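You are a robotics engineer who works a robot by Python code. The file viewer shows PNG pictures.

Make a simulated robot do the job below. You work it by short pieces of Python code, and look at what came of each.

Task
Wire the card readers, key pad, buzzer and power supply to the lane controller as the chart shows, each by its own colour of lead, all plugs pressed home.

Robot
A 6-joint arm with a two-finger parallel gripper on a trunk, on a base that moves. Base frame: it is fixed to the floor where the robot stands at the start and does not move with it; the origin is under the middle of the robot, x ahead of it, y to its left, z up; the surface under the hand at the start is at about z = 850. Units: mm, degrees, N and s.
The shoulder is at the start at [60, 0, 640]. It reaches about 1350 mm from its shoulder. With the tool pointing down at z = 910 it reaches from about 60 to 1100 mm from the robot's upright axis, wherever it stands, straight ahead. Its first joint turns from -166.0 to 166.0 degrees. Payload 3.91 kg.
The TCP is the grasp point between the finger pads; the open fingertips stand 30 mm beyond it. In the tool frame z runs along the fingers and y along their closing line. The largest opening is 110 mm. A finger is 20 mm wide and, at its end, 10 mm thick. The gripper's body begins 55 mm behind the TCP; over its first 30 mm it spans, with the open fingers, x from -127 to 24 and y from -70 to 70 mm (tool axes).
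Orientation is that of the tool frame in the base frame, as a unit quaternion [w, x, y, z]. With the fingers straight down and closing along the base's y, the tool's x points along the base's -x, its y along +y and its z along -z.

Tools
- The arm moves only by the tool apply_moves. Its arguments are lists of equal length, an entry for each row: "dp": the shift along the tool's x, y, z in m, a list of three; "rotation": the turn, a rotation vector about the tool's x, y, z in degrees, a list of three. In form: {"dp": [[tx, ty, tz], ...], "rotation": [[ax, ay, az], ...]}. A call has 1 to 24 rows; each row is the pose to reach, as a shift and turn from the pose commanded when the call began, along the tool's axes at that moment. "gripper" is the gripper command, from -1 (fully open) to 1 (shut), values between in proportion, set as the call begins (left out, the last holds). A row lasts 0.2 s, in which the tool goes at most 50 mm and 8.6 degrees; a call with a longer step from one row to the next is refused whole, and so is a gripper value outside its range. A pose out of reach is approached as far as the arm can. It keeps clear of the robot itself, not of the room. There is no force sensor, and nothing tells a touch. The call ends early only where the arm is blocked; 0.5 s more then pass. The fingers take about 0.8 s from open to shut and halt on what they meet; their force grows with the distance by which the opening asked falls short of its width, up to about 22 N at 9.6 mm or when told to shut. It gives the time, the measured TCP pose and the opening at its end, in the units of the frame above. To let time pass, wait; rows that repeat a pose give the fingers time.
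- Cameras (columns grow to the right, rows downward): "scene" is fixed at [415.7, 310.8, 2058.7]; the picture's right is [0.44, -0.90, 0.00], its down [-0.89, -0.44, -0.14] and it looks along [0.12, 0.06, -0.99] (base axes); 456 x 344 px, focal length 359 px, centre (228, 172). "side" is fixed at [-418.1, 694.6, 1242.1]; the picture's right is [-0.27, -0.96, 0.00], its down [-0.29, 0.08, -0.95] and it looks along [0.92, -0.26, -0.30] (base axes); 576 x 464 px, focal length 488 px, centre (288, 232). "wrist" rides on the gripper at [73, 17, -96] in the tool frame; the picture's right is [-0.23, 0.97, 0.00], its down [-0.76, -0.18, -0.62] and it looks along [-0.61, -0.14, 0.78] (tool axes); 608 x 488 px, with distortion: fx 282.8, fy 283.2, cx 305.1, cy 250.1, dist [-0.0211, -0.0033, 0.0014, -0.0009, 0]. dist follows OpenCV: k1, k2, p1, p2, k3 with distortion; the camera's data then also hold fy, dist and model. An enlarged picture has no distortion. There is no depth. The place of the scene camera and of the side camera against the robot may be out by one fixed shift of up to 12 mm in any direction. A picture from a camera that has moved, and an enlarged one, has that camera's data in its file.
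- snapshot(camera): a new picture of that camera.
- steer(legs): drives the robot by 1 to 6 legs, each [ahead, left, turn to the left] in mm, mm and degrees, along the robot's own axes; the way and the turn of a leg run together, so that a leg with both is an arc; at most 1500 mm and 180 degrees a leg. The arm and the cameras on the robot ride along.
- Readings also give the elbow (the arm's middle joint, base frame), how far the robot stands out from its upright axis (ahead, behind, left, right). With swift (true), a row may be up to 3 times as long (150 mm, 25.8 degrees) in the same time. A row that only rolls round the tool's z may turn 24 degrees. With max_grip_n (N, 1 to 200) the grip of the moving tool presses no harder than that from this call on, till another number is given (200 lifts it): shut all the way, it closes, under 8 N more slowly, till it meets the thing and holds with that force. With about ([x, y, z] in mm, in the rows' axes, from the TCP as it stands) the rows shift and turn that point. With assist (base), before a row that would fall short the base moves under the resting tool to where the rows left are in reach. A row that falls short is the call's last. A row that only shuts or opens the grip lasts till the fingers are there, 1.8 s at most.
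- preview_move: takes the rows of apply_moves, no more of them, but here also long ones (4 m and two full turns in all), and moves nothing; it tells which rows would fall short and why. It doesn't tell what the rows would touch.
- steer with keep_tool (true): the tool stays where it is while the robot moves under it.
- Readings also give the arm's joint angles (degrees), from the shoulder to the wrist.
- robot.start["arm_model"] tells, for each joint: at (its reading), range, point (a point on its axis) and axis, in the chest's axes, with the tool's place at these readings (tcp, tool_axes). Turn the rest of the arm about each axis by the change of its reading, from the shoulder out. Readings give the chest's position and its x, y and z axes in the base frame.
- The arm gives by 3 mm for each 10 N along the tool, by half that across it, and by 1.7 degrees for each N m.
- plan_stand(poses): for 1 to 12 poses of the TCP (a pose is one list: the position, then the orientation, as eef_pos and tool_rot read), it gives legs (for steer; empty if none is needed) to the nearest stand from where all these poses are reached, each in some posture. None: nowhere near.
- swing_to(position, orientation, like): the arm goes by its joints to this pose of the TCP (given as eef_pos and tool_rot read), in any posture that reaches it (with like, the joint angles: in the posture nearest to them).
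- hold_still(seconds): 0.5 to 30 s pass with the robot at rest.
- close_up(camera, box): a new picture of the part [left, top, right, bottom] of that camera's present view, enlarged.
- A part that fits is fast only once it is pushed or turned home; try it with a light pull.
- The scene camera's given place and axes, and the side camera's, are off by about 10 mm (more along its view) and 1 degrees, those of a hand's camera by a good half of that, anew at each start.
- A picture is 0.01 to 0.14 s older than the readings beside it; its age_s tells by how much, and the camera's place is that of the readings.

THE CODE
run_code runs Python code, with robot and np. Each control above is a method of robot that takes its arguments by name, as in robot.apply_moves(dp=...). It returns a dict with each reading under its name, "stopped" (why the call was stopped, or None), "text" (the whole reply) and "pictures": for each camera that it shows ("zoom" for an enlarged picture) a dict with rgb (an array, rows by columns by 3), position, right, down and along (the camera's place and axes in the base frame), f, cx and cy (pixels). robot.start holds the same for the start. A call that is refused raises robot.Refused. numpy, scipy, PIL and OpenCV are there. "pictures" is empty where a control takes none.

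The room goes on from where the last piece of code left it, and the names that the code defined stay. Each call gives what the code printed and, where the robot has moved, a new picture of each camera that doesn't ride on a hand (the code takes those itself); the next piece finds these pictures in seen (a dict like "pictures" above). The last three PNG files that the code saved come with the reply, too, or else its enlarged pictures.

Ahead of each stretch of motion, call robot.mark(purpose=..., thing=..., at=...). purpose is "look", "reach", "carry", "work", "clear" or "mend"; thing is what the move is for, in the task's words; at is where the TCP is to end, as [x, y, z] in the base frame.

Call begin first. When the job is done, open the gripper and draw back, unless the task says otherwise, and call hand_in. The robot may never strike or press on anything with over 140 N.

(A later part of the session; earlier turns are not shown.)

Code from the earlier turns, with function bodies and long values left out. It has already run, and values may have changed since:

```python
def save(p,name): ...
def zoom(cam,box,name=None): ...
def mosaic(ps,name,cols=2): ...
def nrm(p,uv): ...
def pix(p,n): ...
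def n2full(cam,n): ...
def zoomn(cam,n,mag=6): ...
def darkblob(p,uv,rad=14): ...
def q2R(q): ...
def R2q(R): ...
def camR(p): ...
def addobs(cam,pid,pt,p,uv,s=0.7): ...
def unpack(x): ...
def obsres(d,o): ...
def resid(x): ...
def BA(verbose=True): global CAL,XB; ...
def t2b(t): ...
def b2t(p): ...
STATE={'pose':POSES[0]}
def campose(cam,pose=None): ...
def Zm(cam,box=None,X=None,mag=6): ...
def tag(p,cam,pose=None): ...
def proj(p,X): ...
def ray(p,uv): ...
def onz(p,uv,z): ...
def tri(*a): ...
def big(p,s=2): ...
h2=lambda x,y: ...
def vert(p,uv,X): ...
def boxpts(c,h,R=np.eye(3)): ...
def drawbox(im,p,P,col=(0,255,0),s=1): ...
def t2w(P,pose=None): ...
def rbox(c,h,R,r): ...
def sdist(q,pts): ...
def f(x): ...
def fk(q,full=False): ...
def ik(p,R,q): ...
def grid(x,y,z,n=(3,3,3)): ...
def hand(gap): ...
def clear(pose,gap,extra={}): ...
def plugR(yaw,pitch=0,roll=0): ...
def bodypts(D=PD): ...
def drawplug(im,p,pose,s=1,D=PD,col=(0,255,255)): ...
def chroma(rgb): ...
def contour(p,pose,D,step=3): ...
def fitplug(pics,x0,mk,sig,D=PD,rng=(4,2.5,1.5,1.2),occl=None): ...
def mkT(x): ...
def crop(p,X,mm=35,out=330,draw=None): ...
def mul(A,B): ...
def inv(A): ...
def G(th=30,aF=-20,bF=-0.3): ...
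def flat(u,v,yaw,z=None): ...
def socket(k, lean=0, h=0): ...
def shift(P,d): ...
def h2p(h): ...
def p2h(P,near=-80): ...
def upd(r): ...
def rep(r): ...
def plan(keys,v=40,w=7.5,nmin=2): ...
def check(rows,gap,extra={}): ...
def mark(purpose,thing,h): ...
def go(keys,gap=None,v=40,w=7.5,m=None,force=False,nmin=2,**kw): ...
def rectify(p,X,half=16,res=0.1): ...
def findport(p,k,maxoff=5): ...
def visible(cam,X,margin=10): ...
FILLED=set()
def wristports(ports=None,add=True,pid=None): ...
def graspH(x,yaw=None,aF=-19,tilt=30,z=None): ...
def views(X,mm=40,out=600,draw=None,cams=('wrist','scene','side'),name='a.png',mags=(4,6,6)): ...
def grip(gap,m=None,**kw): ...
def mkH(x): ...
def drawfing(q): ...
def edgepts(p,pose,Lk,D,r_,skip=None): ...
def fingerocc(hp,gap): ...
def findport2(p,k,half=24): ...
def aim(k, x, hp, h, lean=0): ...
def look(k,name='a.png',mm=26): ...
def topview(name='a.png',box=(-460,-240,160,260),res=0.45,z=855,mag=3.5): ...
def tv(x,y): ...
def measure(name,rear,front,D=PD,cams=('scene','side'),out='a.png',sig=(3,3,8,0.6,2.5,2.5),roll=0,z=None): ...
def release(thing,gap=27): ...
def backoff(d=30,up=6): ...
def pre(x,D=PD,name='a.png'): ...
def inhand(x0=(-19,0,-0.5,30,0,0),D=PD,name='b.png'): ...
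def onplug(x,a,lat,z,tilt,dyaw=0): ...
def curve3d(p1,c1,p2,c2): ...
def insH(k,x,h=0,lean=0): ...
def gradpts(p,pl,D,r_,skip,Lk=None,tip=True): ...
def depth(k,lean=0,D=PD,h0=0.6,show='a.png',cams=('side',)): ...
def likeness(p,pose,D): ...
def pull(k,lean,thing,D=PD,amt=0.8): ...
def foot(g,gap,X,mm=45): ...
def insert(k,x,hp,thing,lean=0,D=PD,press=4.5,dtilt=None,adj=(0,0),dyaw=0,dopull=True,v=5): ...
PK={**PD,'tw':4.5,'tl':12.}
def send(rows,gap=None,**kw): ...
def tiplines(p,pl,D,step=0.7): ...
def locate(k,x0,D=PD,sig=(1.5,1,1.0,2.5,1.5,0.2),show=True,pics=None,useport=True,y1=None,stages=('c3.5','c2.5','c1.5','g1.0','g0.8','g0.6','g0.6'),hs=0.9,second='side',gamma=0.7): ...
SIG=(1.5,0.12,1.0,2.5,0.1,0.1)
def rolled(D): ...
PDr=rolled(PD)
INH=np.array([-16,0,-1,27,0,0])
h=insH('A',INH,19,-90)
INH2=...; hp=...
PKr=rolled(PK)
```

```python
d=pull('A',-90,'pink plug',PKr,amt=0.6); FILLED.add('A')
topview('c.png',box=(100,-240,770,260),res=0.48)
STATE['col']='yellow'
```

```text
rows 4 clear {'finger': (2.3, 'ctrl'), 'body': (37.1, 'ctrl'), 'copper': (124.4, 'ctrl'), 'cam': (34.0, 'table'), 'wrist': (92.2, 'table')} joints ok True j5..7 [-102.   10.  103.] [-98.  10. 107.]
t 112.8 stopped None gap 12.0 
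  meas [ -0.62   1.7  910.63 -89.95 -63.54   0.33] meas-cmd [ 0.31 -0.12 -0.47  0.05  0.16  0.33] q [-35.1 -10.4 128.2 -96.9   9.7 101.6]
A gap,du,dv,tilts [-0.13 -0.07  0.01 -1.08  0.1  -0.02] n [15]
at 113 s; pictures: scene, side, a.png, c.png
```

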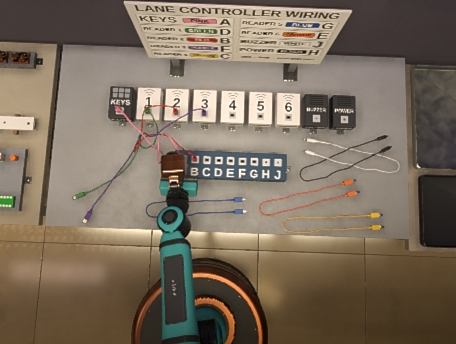

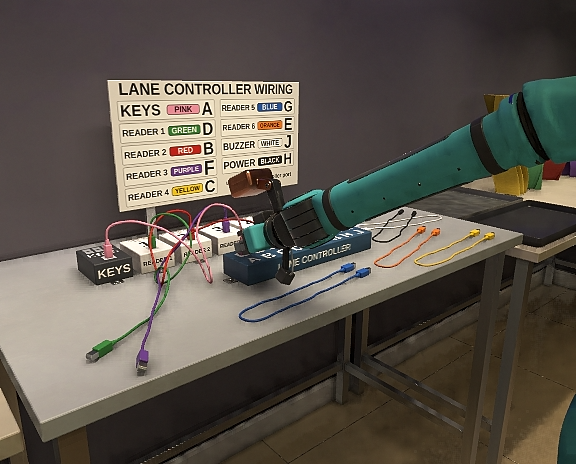

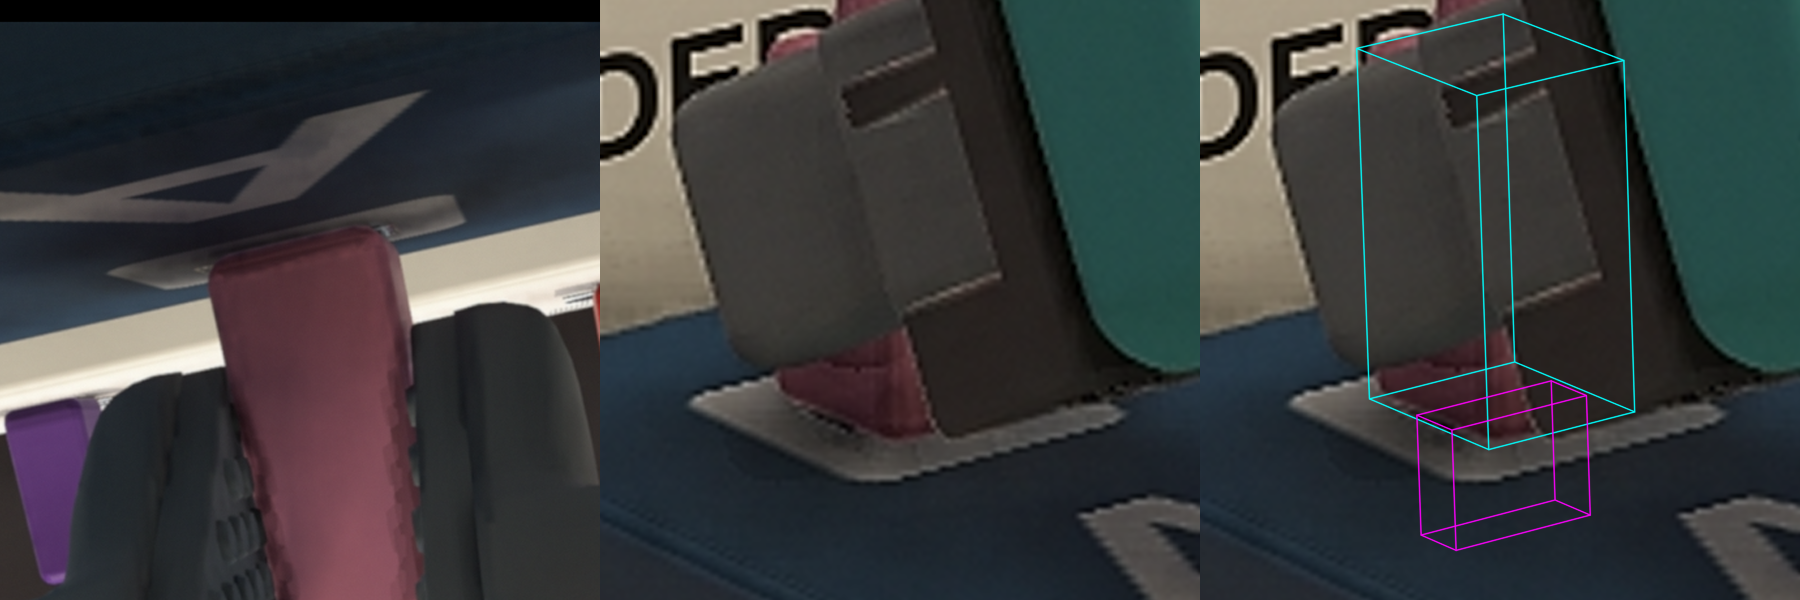

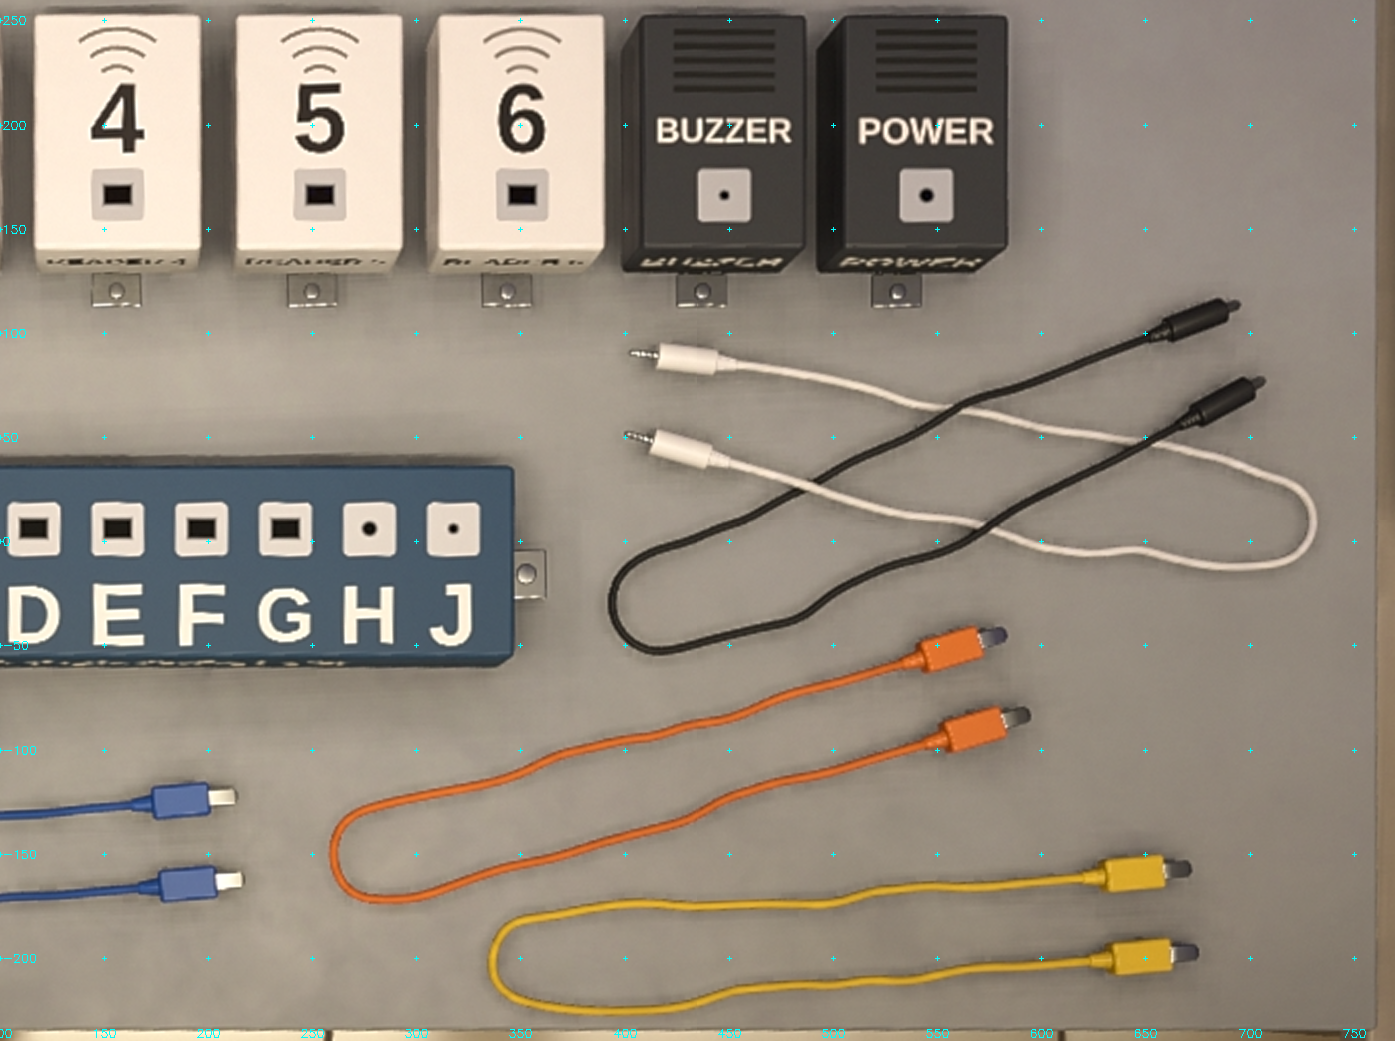

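```python
x=measure('Y1',tv(1103,874),tv(1162,871),out='b.png',cams=('scene',),sig=(3,3,6,0.1,0.5,0.5))
g=graspH(x,tilt=30.5,z=855.8); print(g)
release('pink plug in port A',22)
b=backoff(28,8)
r=go([b,[90,-110,990,-70,-38],[400,-160,985,-20,10],g+[0,0,55,0,0,0],g+[0,0,20,0,0,0],g],gap=25,v=[25,45,47,45,25,14],w=8.2,m=('reach','yellow plug'))
y=pre(x)
```

```text
Y1 [ 656.01 -157.99    5.44  855.5    -0.02    7.91] [58] 0.14
[ 637.099 -159.789  855.8      5.436   30.5      0.   ]
t 113.3 stopped None gap 21.9 
  meas [ -0.63   1.25 910.73 -89.73 -63.53   0.46] meas-cmd [ 0.29 -0.57 -0.38  0.27  0.17  0.46] q [-35.2 -10.5 128.2 -96.    9.7 100.6]
rows 24 clear {'finger': (1.7, 'table'), 'body': (54.7, 'ctrl'), 'copper': (8.2, 'table'), 'cam': (48.4, 'table'), 'wrist': (106.6, 'table')} joints ok True j5..7 [ -91.   10. -126.] [23. 84. 96.]
t 120.2 stopped None gap 24.9 
  meas [ 636.01 -158.19  857.58    5.35   30.61   -0.12] meas-cmd [-1.09  1.6   1.78 -0.09  0.11 -0.12] q [  17.9    7.2  104.6  -27.4   47.9 -122.9]
plug [ 656.03 -160.08    5.14  861.46   -0.68    7.47] [65] aF -18.83 lateral 1.98 dyaw 0.3
at 120 s; pictures: scene, side, b.png, a.png
```

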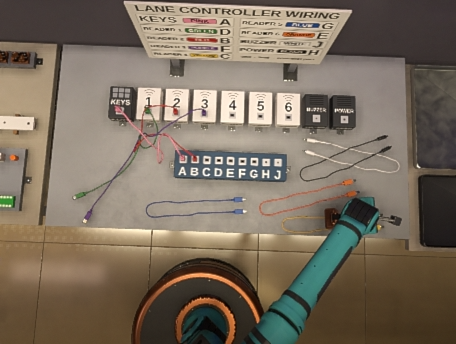

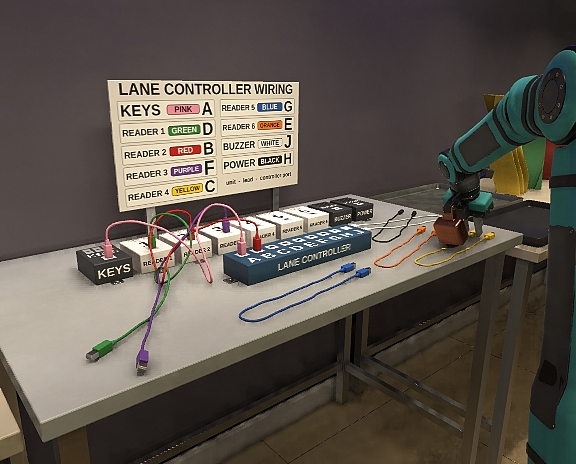

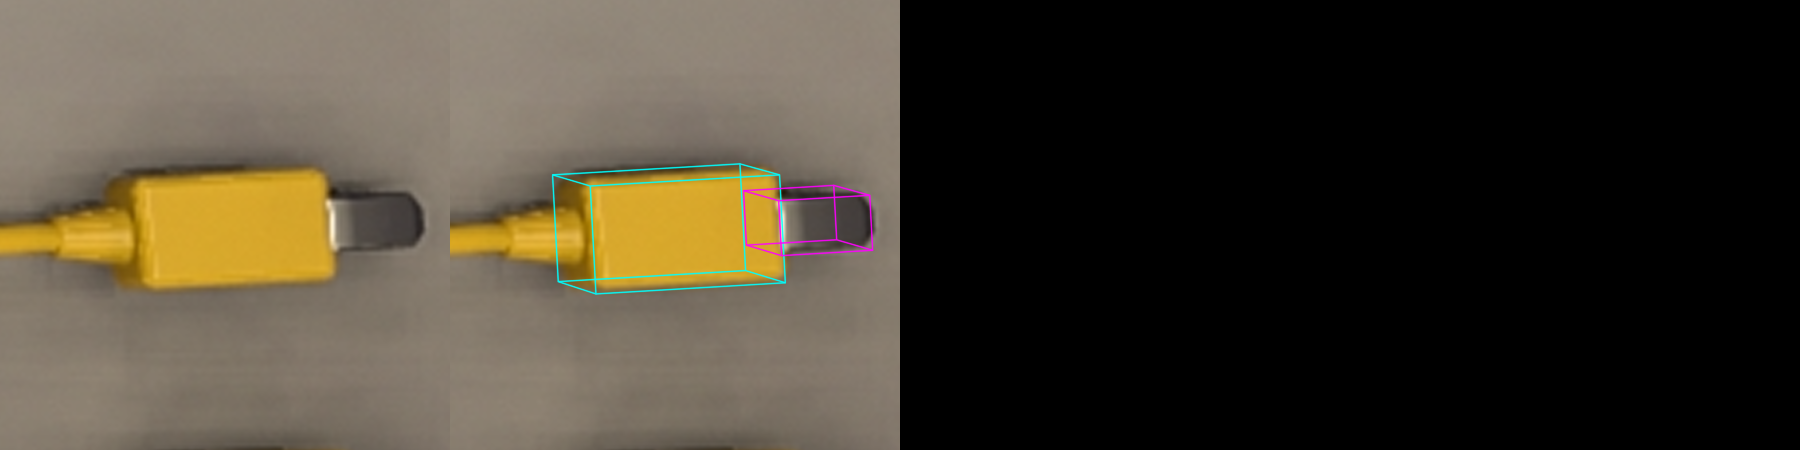

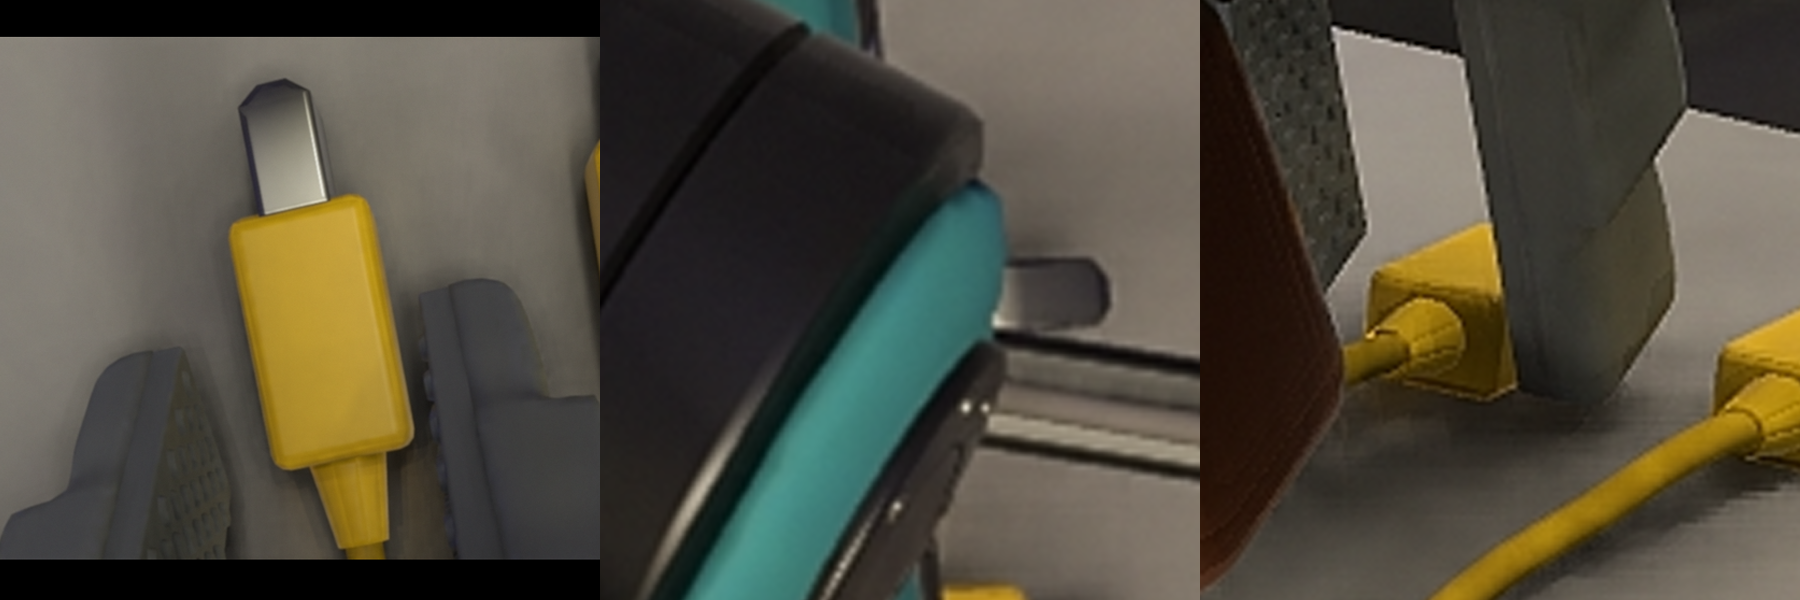

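```python
r=grip(0,m=('reach','yellow plug'))
INH=np.array([-18.8,0,-0.5,30.5,0,0]); h=insH('4',INH,22,0); h[2]+=0.5
r=go([g+[0,0,45,0,-2,0],[520,-90,1000,4,10],[330,60,1030,2,-25],[178,145,995,0,-53],h+[0,0,14,0,1,0],h],v=[22,40,42,38,25,12],w=7,m=('carry','yellow plug to reader 4'))
topview('c.png',box=(100,-240,770,260),res=0.55)
if STATE['gap']>5: INH2,hp=locate('4',INH,sig=SIG)
```

```text
t 120.8 stopped None gap 15.2 
  meas [ 635.85 -158.52  857.41    5.41   30.33   -0.16] meas-cmd [-1.25  1.27  1.61 -0.02 -0.17 -0.16] q [  17.9    7.2  104.6  -27.3   47.9 -123. ]
rows 21 clear {'finger': (13.7, 'table'), 'body': (63.7, 'u5'), 'copper': (20.6, 'table'), 'cam': (31.6, 'u6'), 'wrist': (83.0, 'board')} joints ok True j5..7 [ -26.   49. -131.] [  55.  104. -108.]
t 126.3 stopped None gap 15.2 
  meas [155.93 154.39 935.87  -0.12 -59.26  -0.08] meas-cmd [ 0.42 -0.58  0.66 -0.12  0.24 -0.08] q [  -5.5   26.1   78.3   55.2   98.3 -112.6]
port in wrist [-3.17  1.06 12.97  9.01]
n [58, 72] inhand [-20.19  -0.16  -0.06  28.86   0.02  -0.  ] true-cmd [-0.07 -0.68 -1.12  0.01  0.01 -0.  ] dil [ 0.22  0.13  0.17  0.01  0.05  0.25 -0.01  0.  ]
tip-socket [ 0.45 -0.84  7.01] axis lean uv deg [1.65 0.02] b dir 0.02
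at 126 s; pictures: scene, side, c.png, a.png
```

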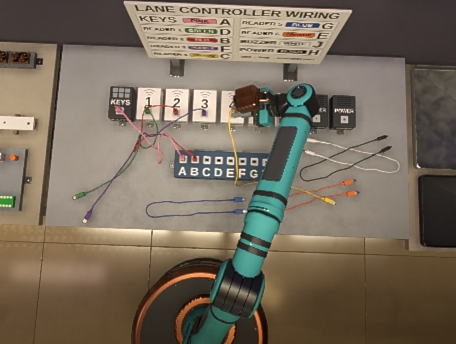

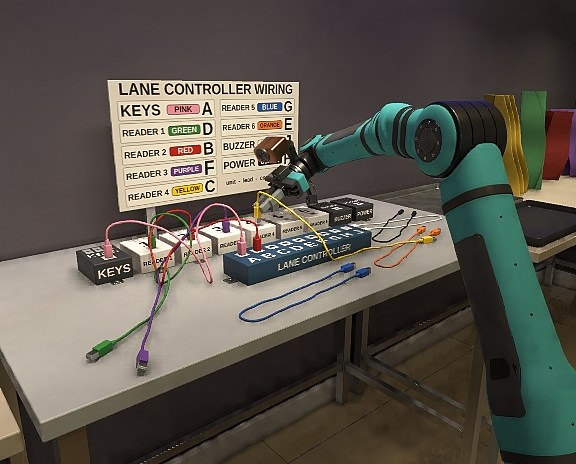

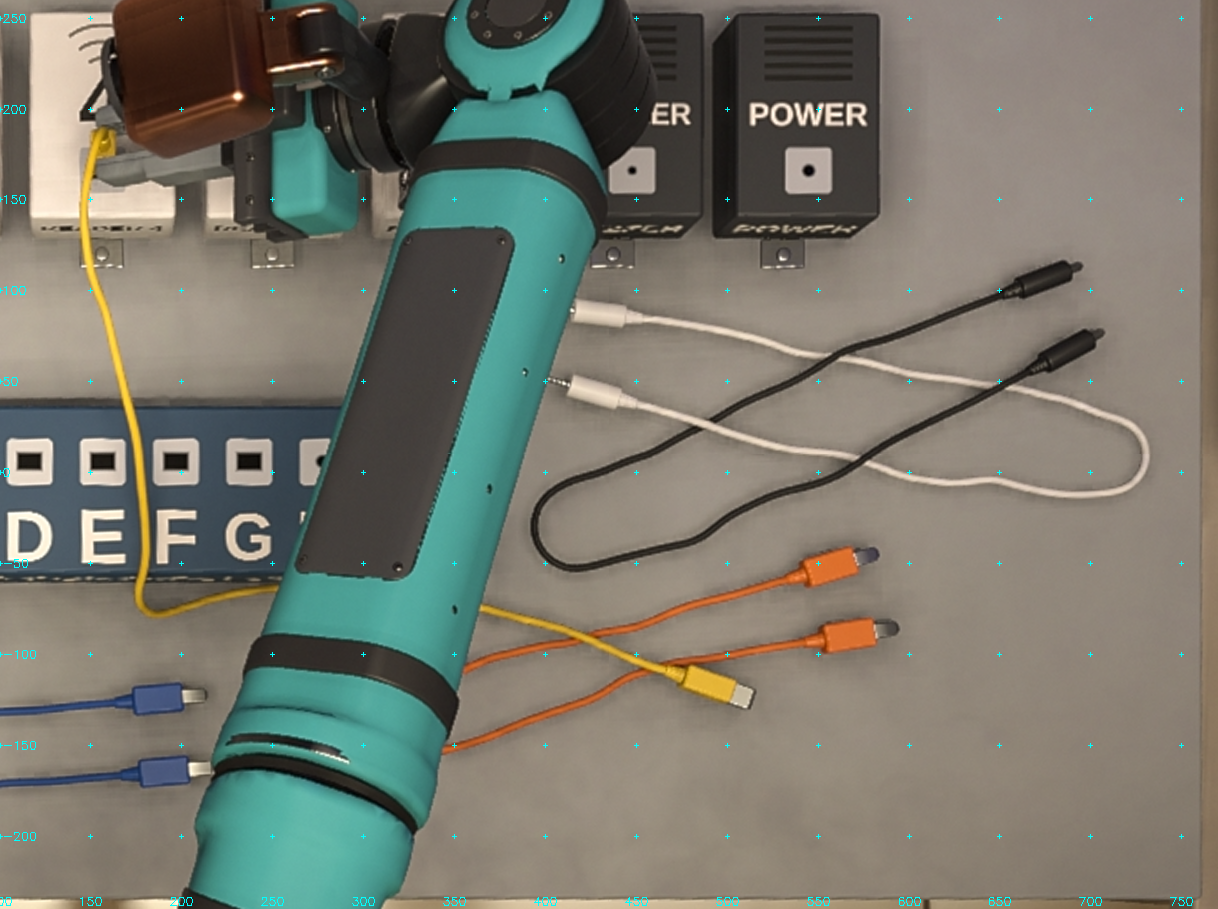

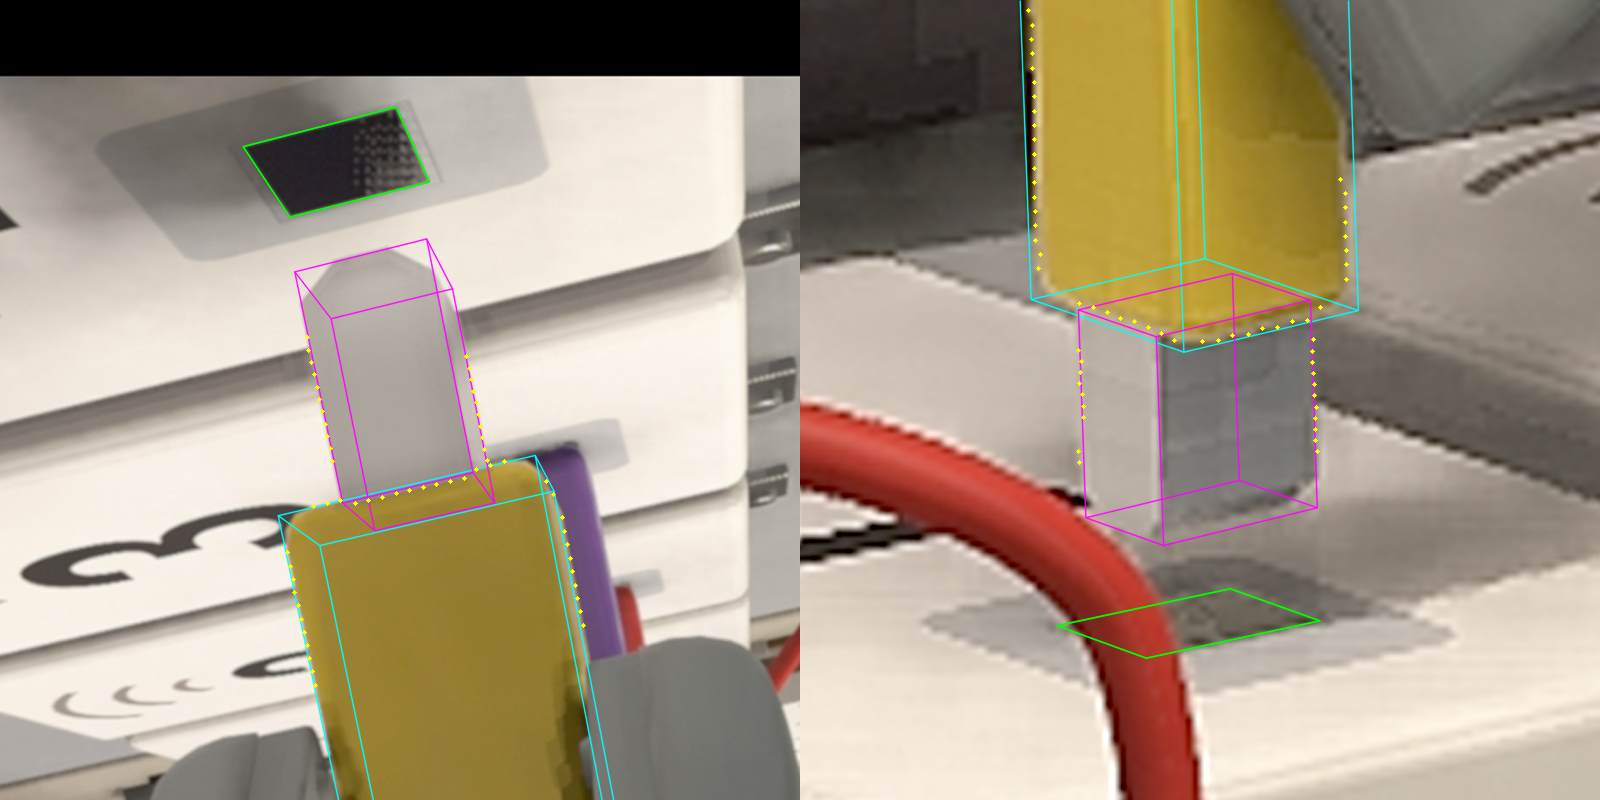

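```python
d=insert('4',INH2,hp,'yellow plug into reader 4',dtilt=-1.0,press=5.0,dopull=False)
```

```text
dtilt -1.0 k0 [155.64 155.81 915.2    0.   -60.5    0.  ]
rows 8 clear {'finger': (7.5, 'u4'), 'body': (37.2, 'u5'), 'copper': (126.3, 'board'), 'cam': (3.5, 'u6'), 'wrist': (62.5, 'u6')} joints ok True j5..7 [  56.   98. -115.] [  56.   99. -113.]
t 128.1 stopped None gap 15.2 
  meas [157.45 154.95 916.21   0.08 -60.9   -0.08] meas-cmd [ 1.81 -0.86  6.01  0.08 -0.4  -0.08] q [  -5.3   26.9   79.8   56.3   97.9 -114.4]
4 gap,du,dv,tilts [ 0.4  -0.09  0.01  0.25  0.64  0.04] n [36]
at 128 s; pictures: scene, side, b.png
```

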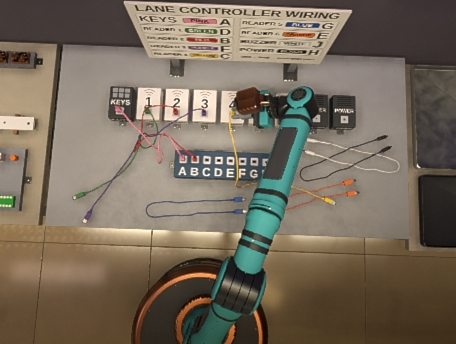

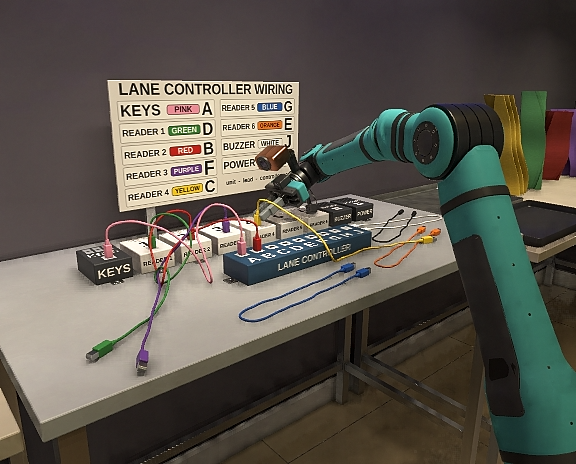

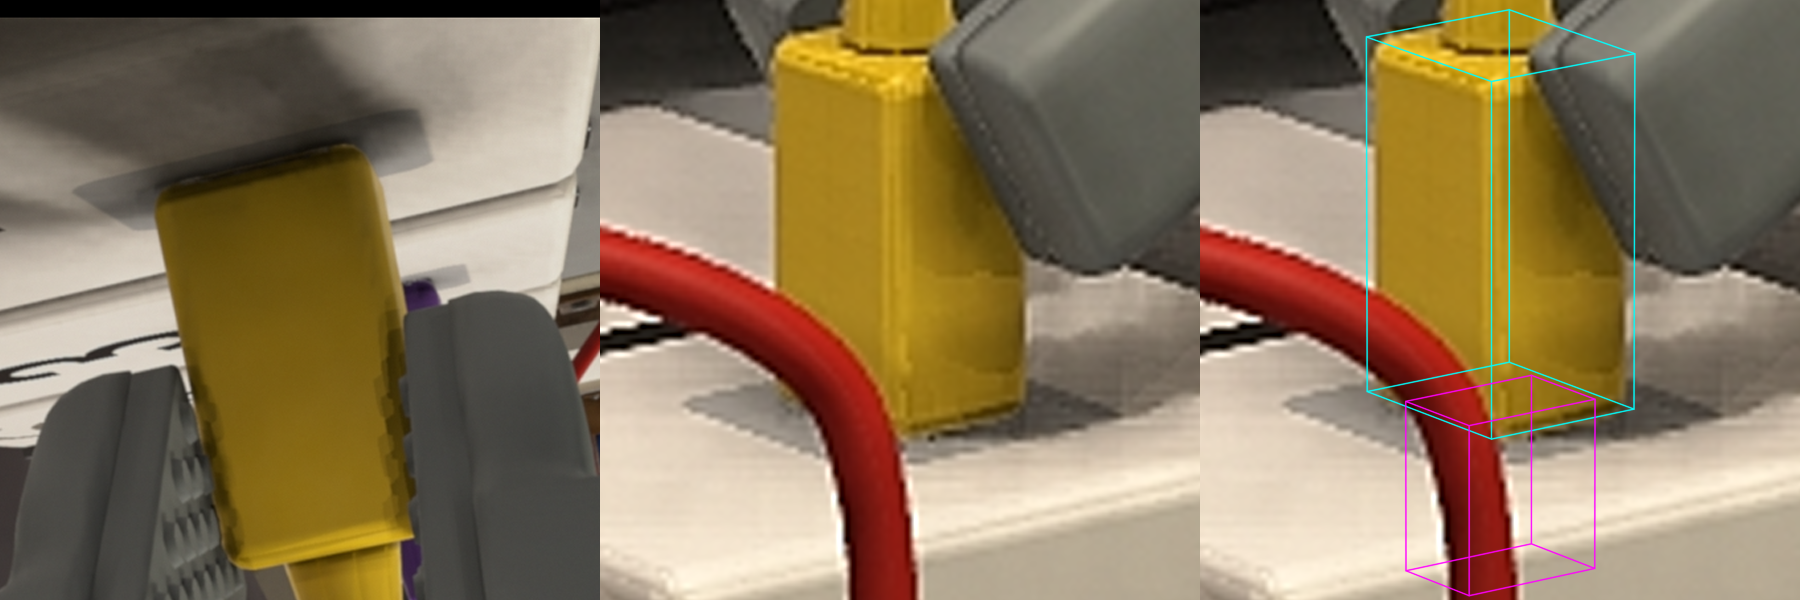

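```python
d=pull('4',0,'yellow plug'); FILLED.add('4')
x=measure('Y2',(474,-112),(500,-121),D=PDr,out='b.png',sig=(4,4,8,1,3,8))
topview('c.png',box=(410,-170,600,-30),res=0.17,mag=6)
```

```text
rows 3 clear {'finger': (9.1, 'u4'), 'body': (38.8, 'u5'), 'copper': (126.3, 'board'), 'cam': (5.1, 'u6'), 'wrist': (64.1, 'u6')} joints ok True j5..7 [  56.   98. -115.] [  56.   98. -114.]
t 128.8 stopped None gap 15.2 
  meas [157.26 154.98 916.26  -0.22 -60.57  -0.52] meas-cmd [ 1.62 -0.83  0.26 -0.22 -0.07 -0.52] q [  -5.3   26.9   79.7   55.9   97.9 -114.2]
4 gap,du,dv,tilts [ 0.53 -0.07  0.01 -0.61  0.22  0.09] n [42]
Y2 [ 501.34 -120.98  -20.04  857.01   -1.09    0.05] [50, 58] 0.22
at 129 s; pictures: scene, side, a.png, b.png, c.png
```

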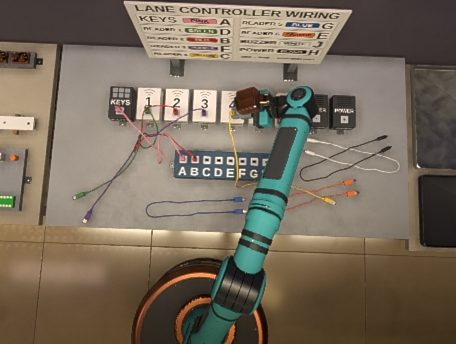

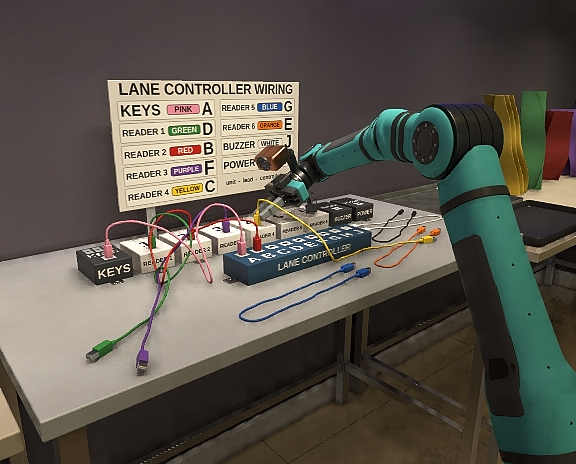

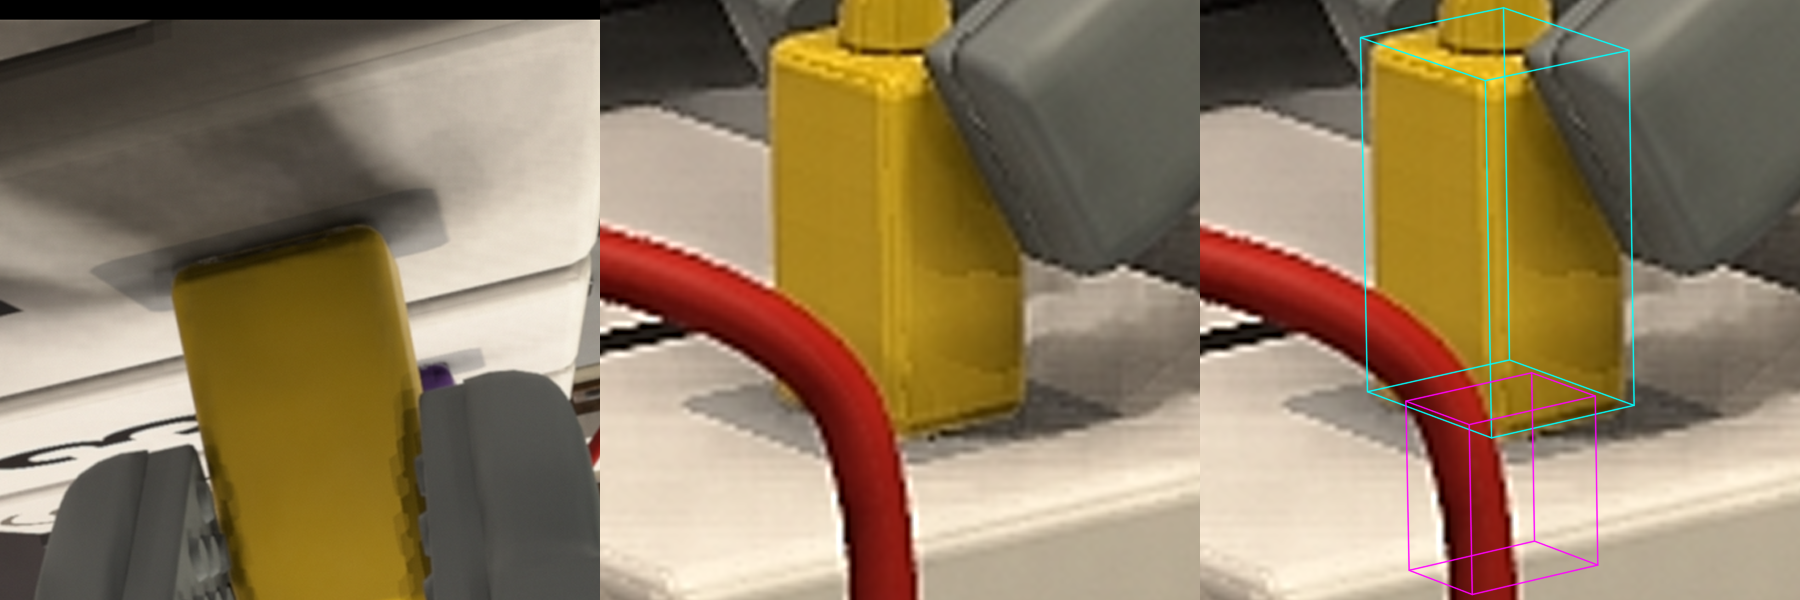

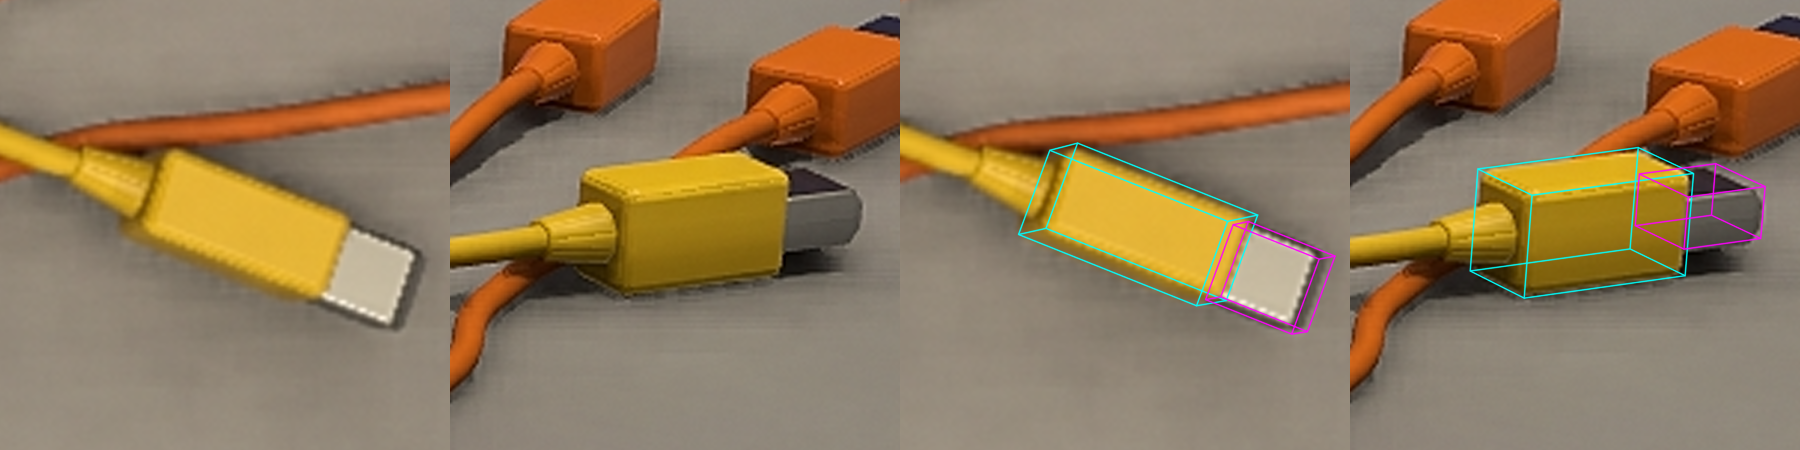

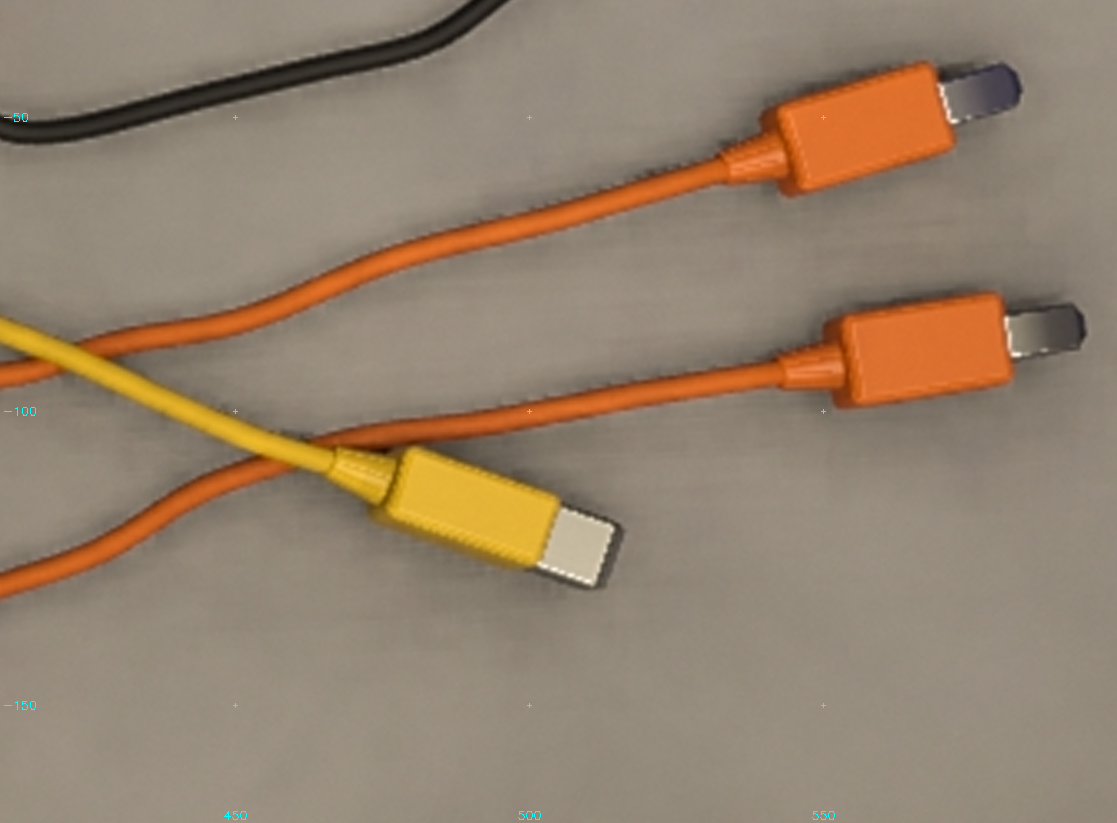

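```python
for yaw in (-20,-14,-11,-8):
    print(yaw,clear(h2p(graspH(x,yaw,aF=-15,tilt=26,z=855.3)),22))
g=graspH(x,-10,aF=-15,tilt=26,z=855.3); g0=graspH(x,-12,aF=9,tilt=24,z=855.3)
ps=[Zm(c,X=t2b([495,-115,856])) for c in ('scene','side')]; qs=[crop(p,t2b([495,-115,856]),45,700) for p in ps]
for q in qs:
    for gg,col in ((g,(255,255,0)),(g0,(0,255,255))):
        for sg in (1,-1): drawbox(q['rgb'],q,t2w(boxpts(np.array([0,sg*(10.5+5),27]),np.array([10,5,3])),h2p(gg)),col)
mosaic(qs,'a.png',2)
```

```text
-20 {'finger': (1.9, 'table'), 'body': (72.2, 'table'), 'copper': (9.5, 'ctrl'), 'cam': (157.1, 'table'), 'wrist': (108.5, 'ctrl')}
-14 {'finger': (1.9, 'table'), 'body': (72.2, 'table'), 'copper': (5.8, 'ctrl'), 'cam': (157.1, 'table'), 'wrist': (109.8, 'ctrl')}
-11 {'finger': (1.9, 'table'), 'body': (72.2, 'table'), 'copper': (9.3, 'ctrl'), 'cam': (157.1, 'table'), 'wrist': (111.2, 'ctrl')}
-8 {'finger': (1.9, 'table'), 'body': (72.2, 'table'), 'copper': (15.1, 'ctrl'), 'cam': (157.1, 'table'), 'wrist': (113.0, 'ctrl')}
at 129 s; pictures: a.png
```

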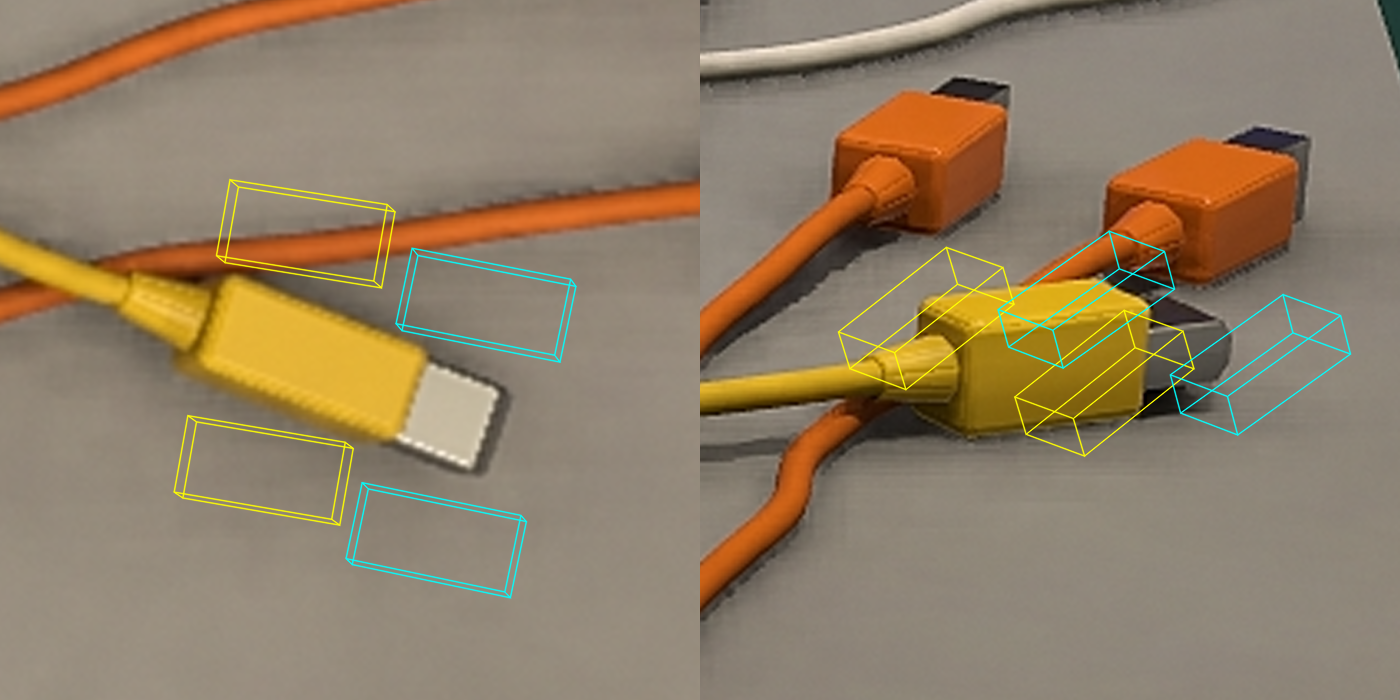

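```python
g=graspH(x,-11,aF=-15,tilt=26,z=855.5)
release('yellow plug in reader 4',21)
b=backoff(30)
r=go([b,[300,90,1000,-3,-42],[480,-95,970,-10,8],g0+[0,0,45,0,0,0],g0+[0,0,14,0,0,0],g0],gap=21,v=[25,42,45,40,22,10],w=8,m=('reach','second yellow plug'))
r=go([g],v=8,m=('reach','second yellow plug'))
y=pre(x,D=PDr)
```

```text
t 129.6 stopped None gap 21.0 
  meas [155.93 155.24 916.44  -0.41 -60.3   -0.78] meas-cmd [ 0.29 -0.57  0.44 -0.41  0.2  -0.78] q [  -5.4   26.9   79.5   55.8   97.8 -114. ]
rows 18 clear {'finger': (2.2, 'table'), 'body': (51.7, 'u5'), 'copper': (24.1, 'table'), 'cam': (18.1, 'u6'), 'wrist': (77.1, 'u6')} joints ok True j5..7 [ -25.   63. -116.] [ 56. 103. -99.]
t 134.3 stopped None gap 21.0 
  meas [ 510.37 -124.8   856.96  -12.06   23.82    0.01] meas-cmd [ 0.57 -0.74  1.66 -0.06 -0.18  0.01] q [  7.3   5.9 104.9 -25.4  62.8 -99.3]
rows 5 clear {'finger': (2.1, 'table'), 'body': (72.4, 'table'), 'copper': (9.3, 'ctrl'), 'cam': (156.6, 'table'), 'wrist': (111.4, 'ctrl')} joints ok True j5..7 [-28.  63. -99.] [-26.  63. -97.]
t 135.7 stopped None gap 21.0 
  meas [ 488.67 -115.96  855.76  -11.12   26.11    0.13] meas-cmd [ 1.42 -0.12  0.26 -0.12  0.11  0.13] q [  4.4   5.4 106.  -28.   62.9 -96.1]
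plug [ 501.16 -121.48  -19.25  857.12   -0.63    0.35] [59] aF -14.99 lateral 0.74 dyaw 8.3
at 136 s; pictures: scene, side, a.png
```

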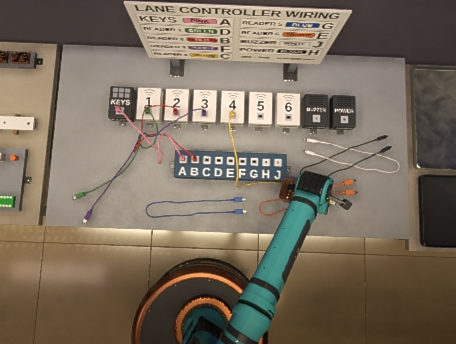

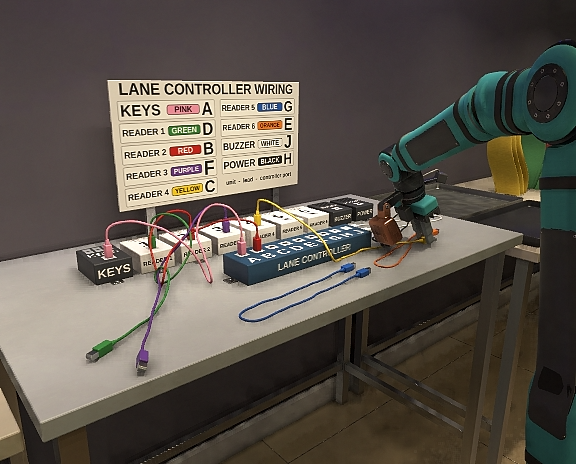

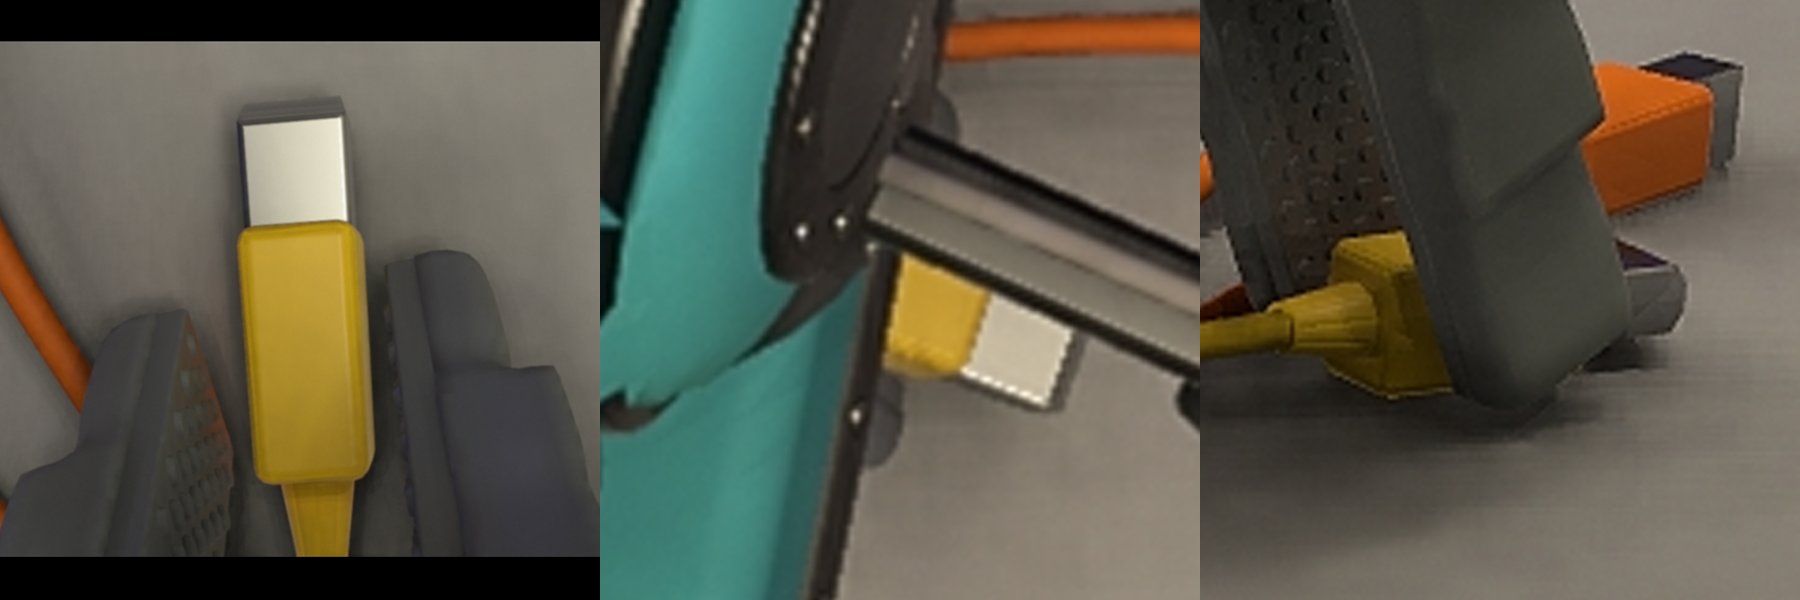

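```python
r=grip(0)
r=go([g+[0,0,50,0,-2,0],[390,-80,1030,-40,2],[170,55,1170,-82,-35],[-40,110,1190,-90,-48]],v=[20,36,40,36],w=6.5,m=('carry','yellow plug to port C'))
topview('c.png',box=(-250,-240,420,260),res=0.55)
```

```text
t 136.2 stopped None gap 11.8 
  meas [ 485.92 -115.02  855.25  -11.17   26.07   -0.02] meas-cmd [-1.33  0.81 -0.25 -0.17  0.07 -0.02] q [  4.4   5.3 106.  -28.   63.  -96.1]
rows 25 clear {'finger': (12.8, 'table'), 'body': (83.2, 'table'), 'copper': (9.3, 'ctrl'), 'cam': (167.9, 'table'), 'wrist': (121.8, 'ctrl')} joints ok True j5..7 [ -27.   50. -101.] [15. 91. 15.]
t 136.9 stopped None gap 11.8 
  meas [ 488.24 -115.39  867.34  -11.27   26.02    0.09] meas-cmd [ 0.99  0.44  1.2  -0.27  0.16  0.09] q [  4.4   5.  105.2 -27.7  63.9 -96.7]
t 142.9 stopped None gap 11.8 
  meas [ -40.41  109.82 1190.22  -89.83  -47.73    0.36] meas-cmd [-0.41 -0.18  0.22  0.17  0.27  0.36] q [-36.4   1.   81.4 -11.6  51.   15.3]
at 143 s; pictures: scene, side, c.png
```

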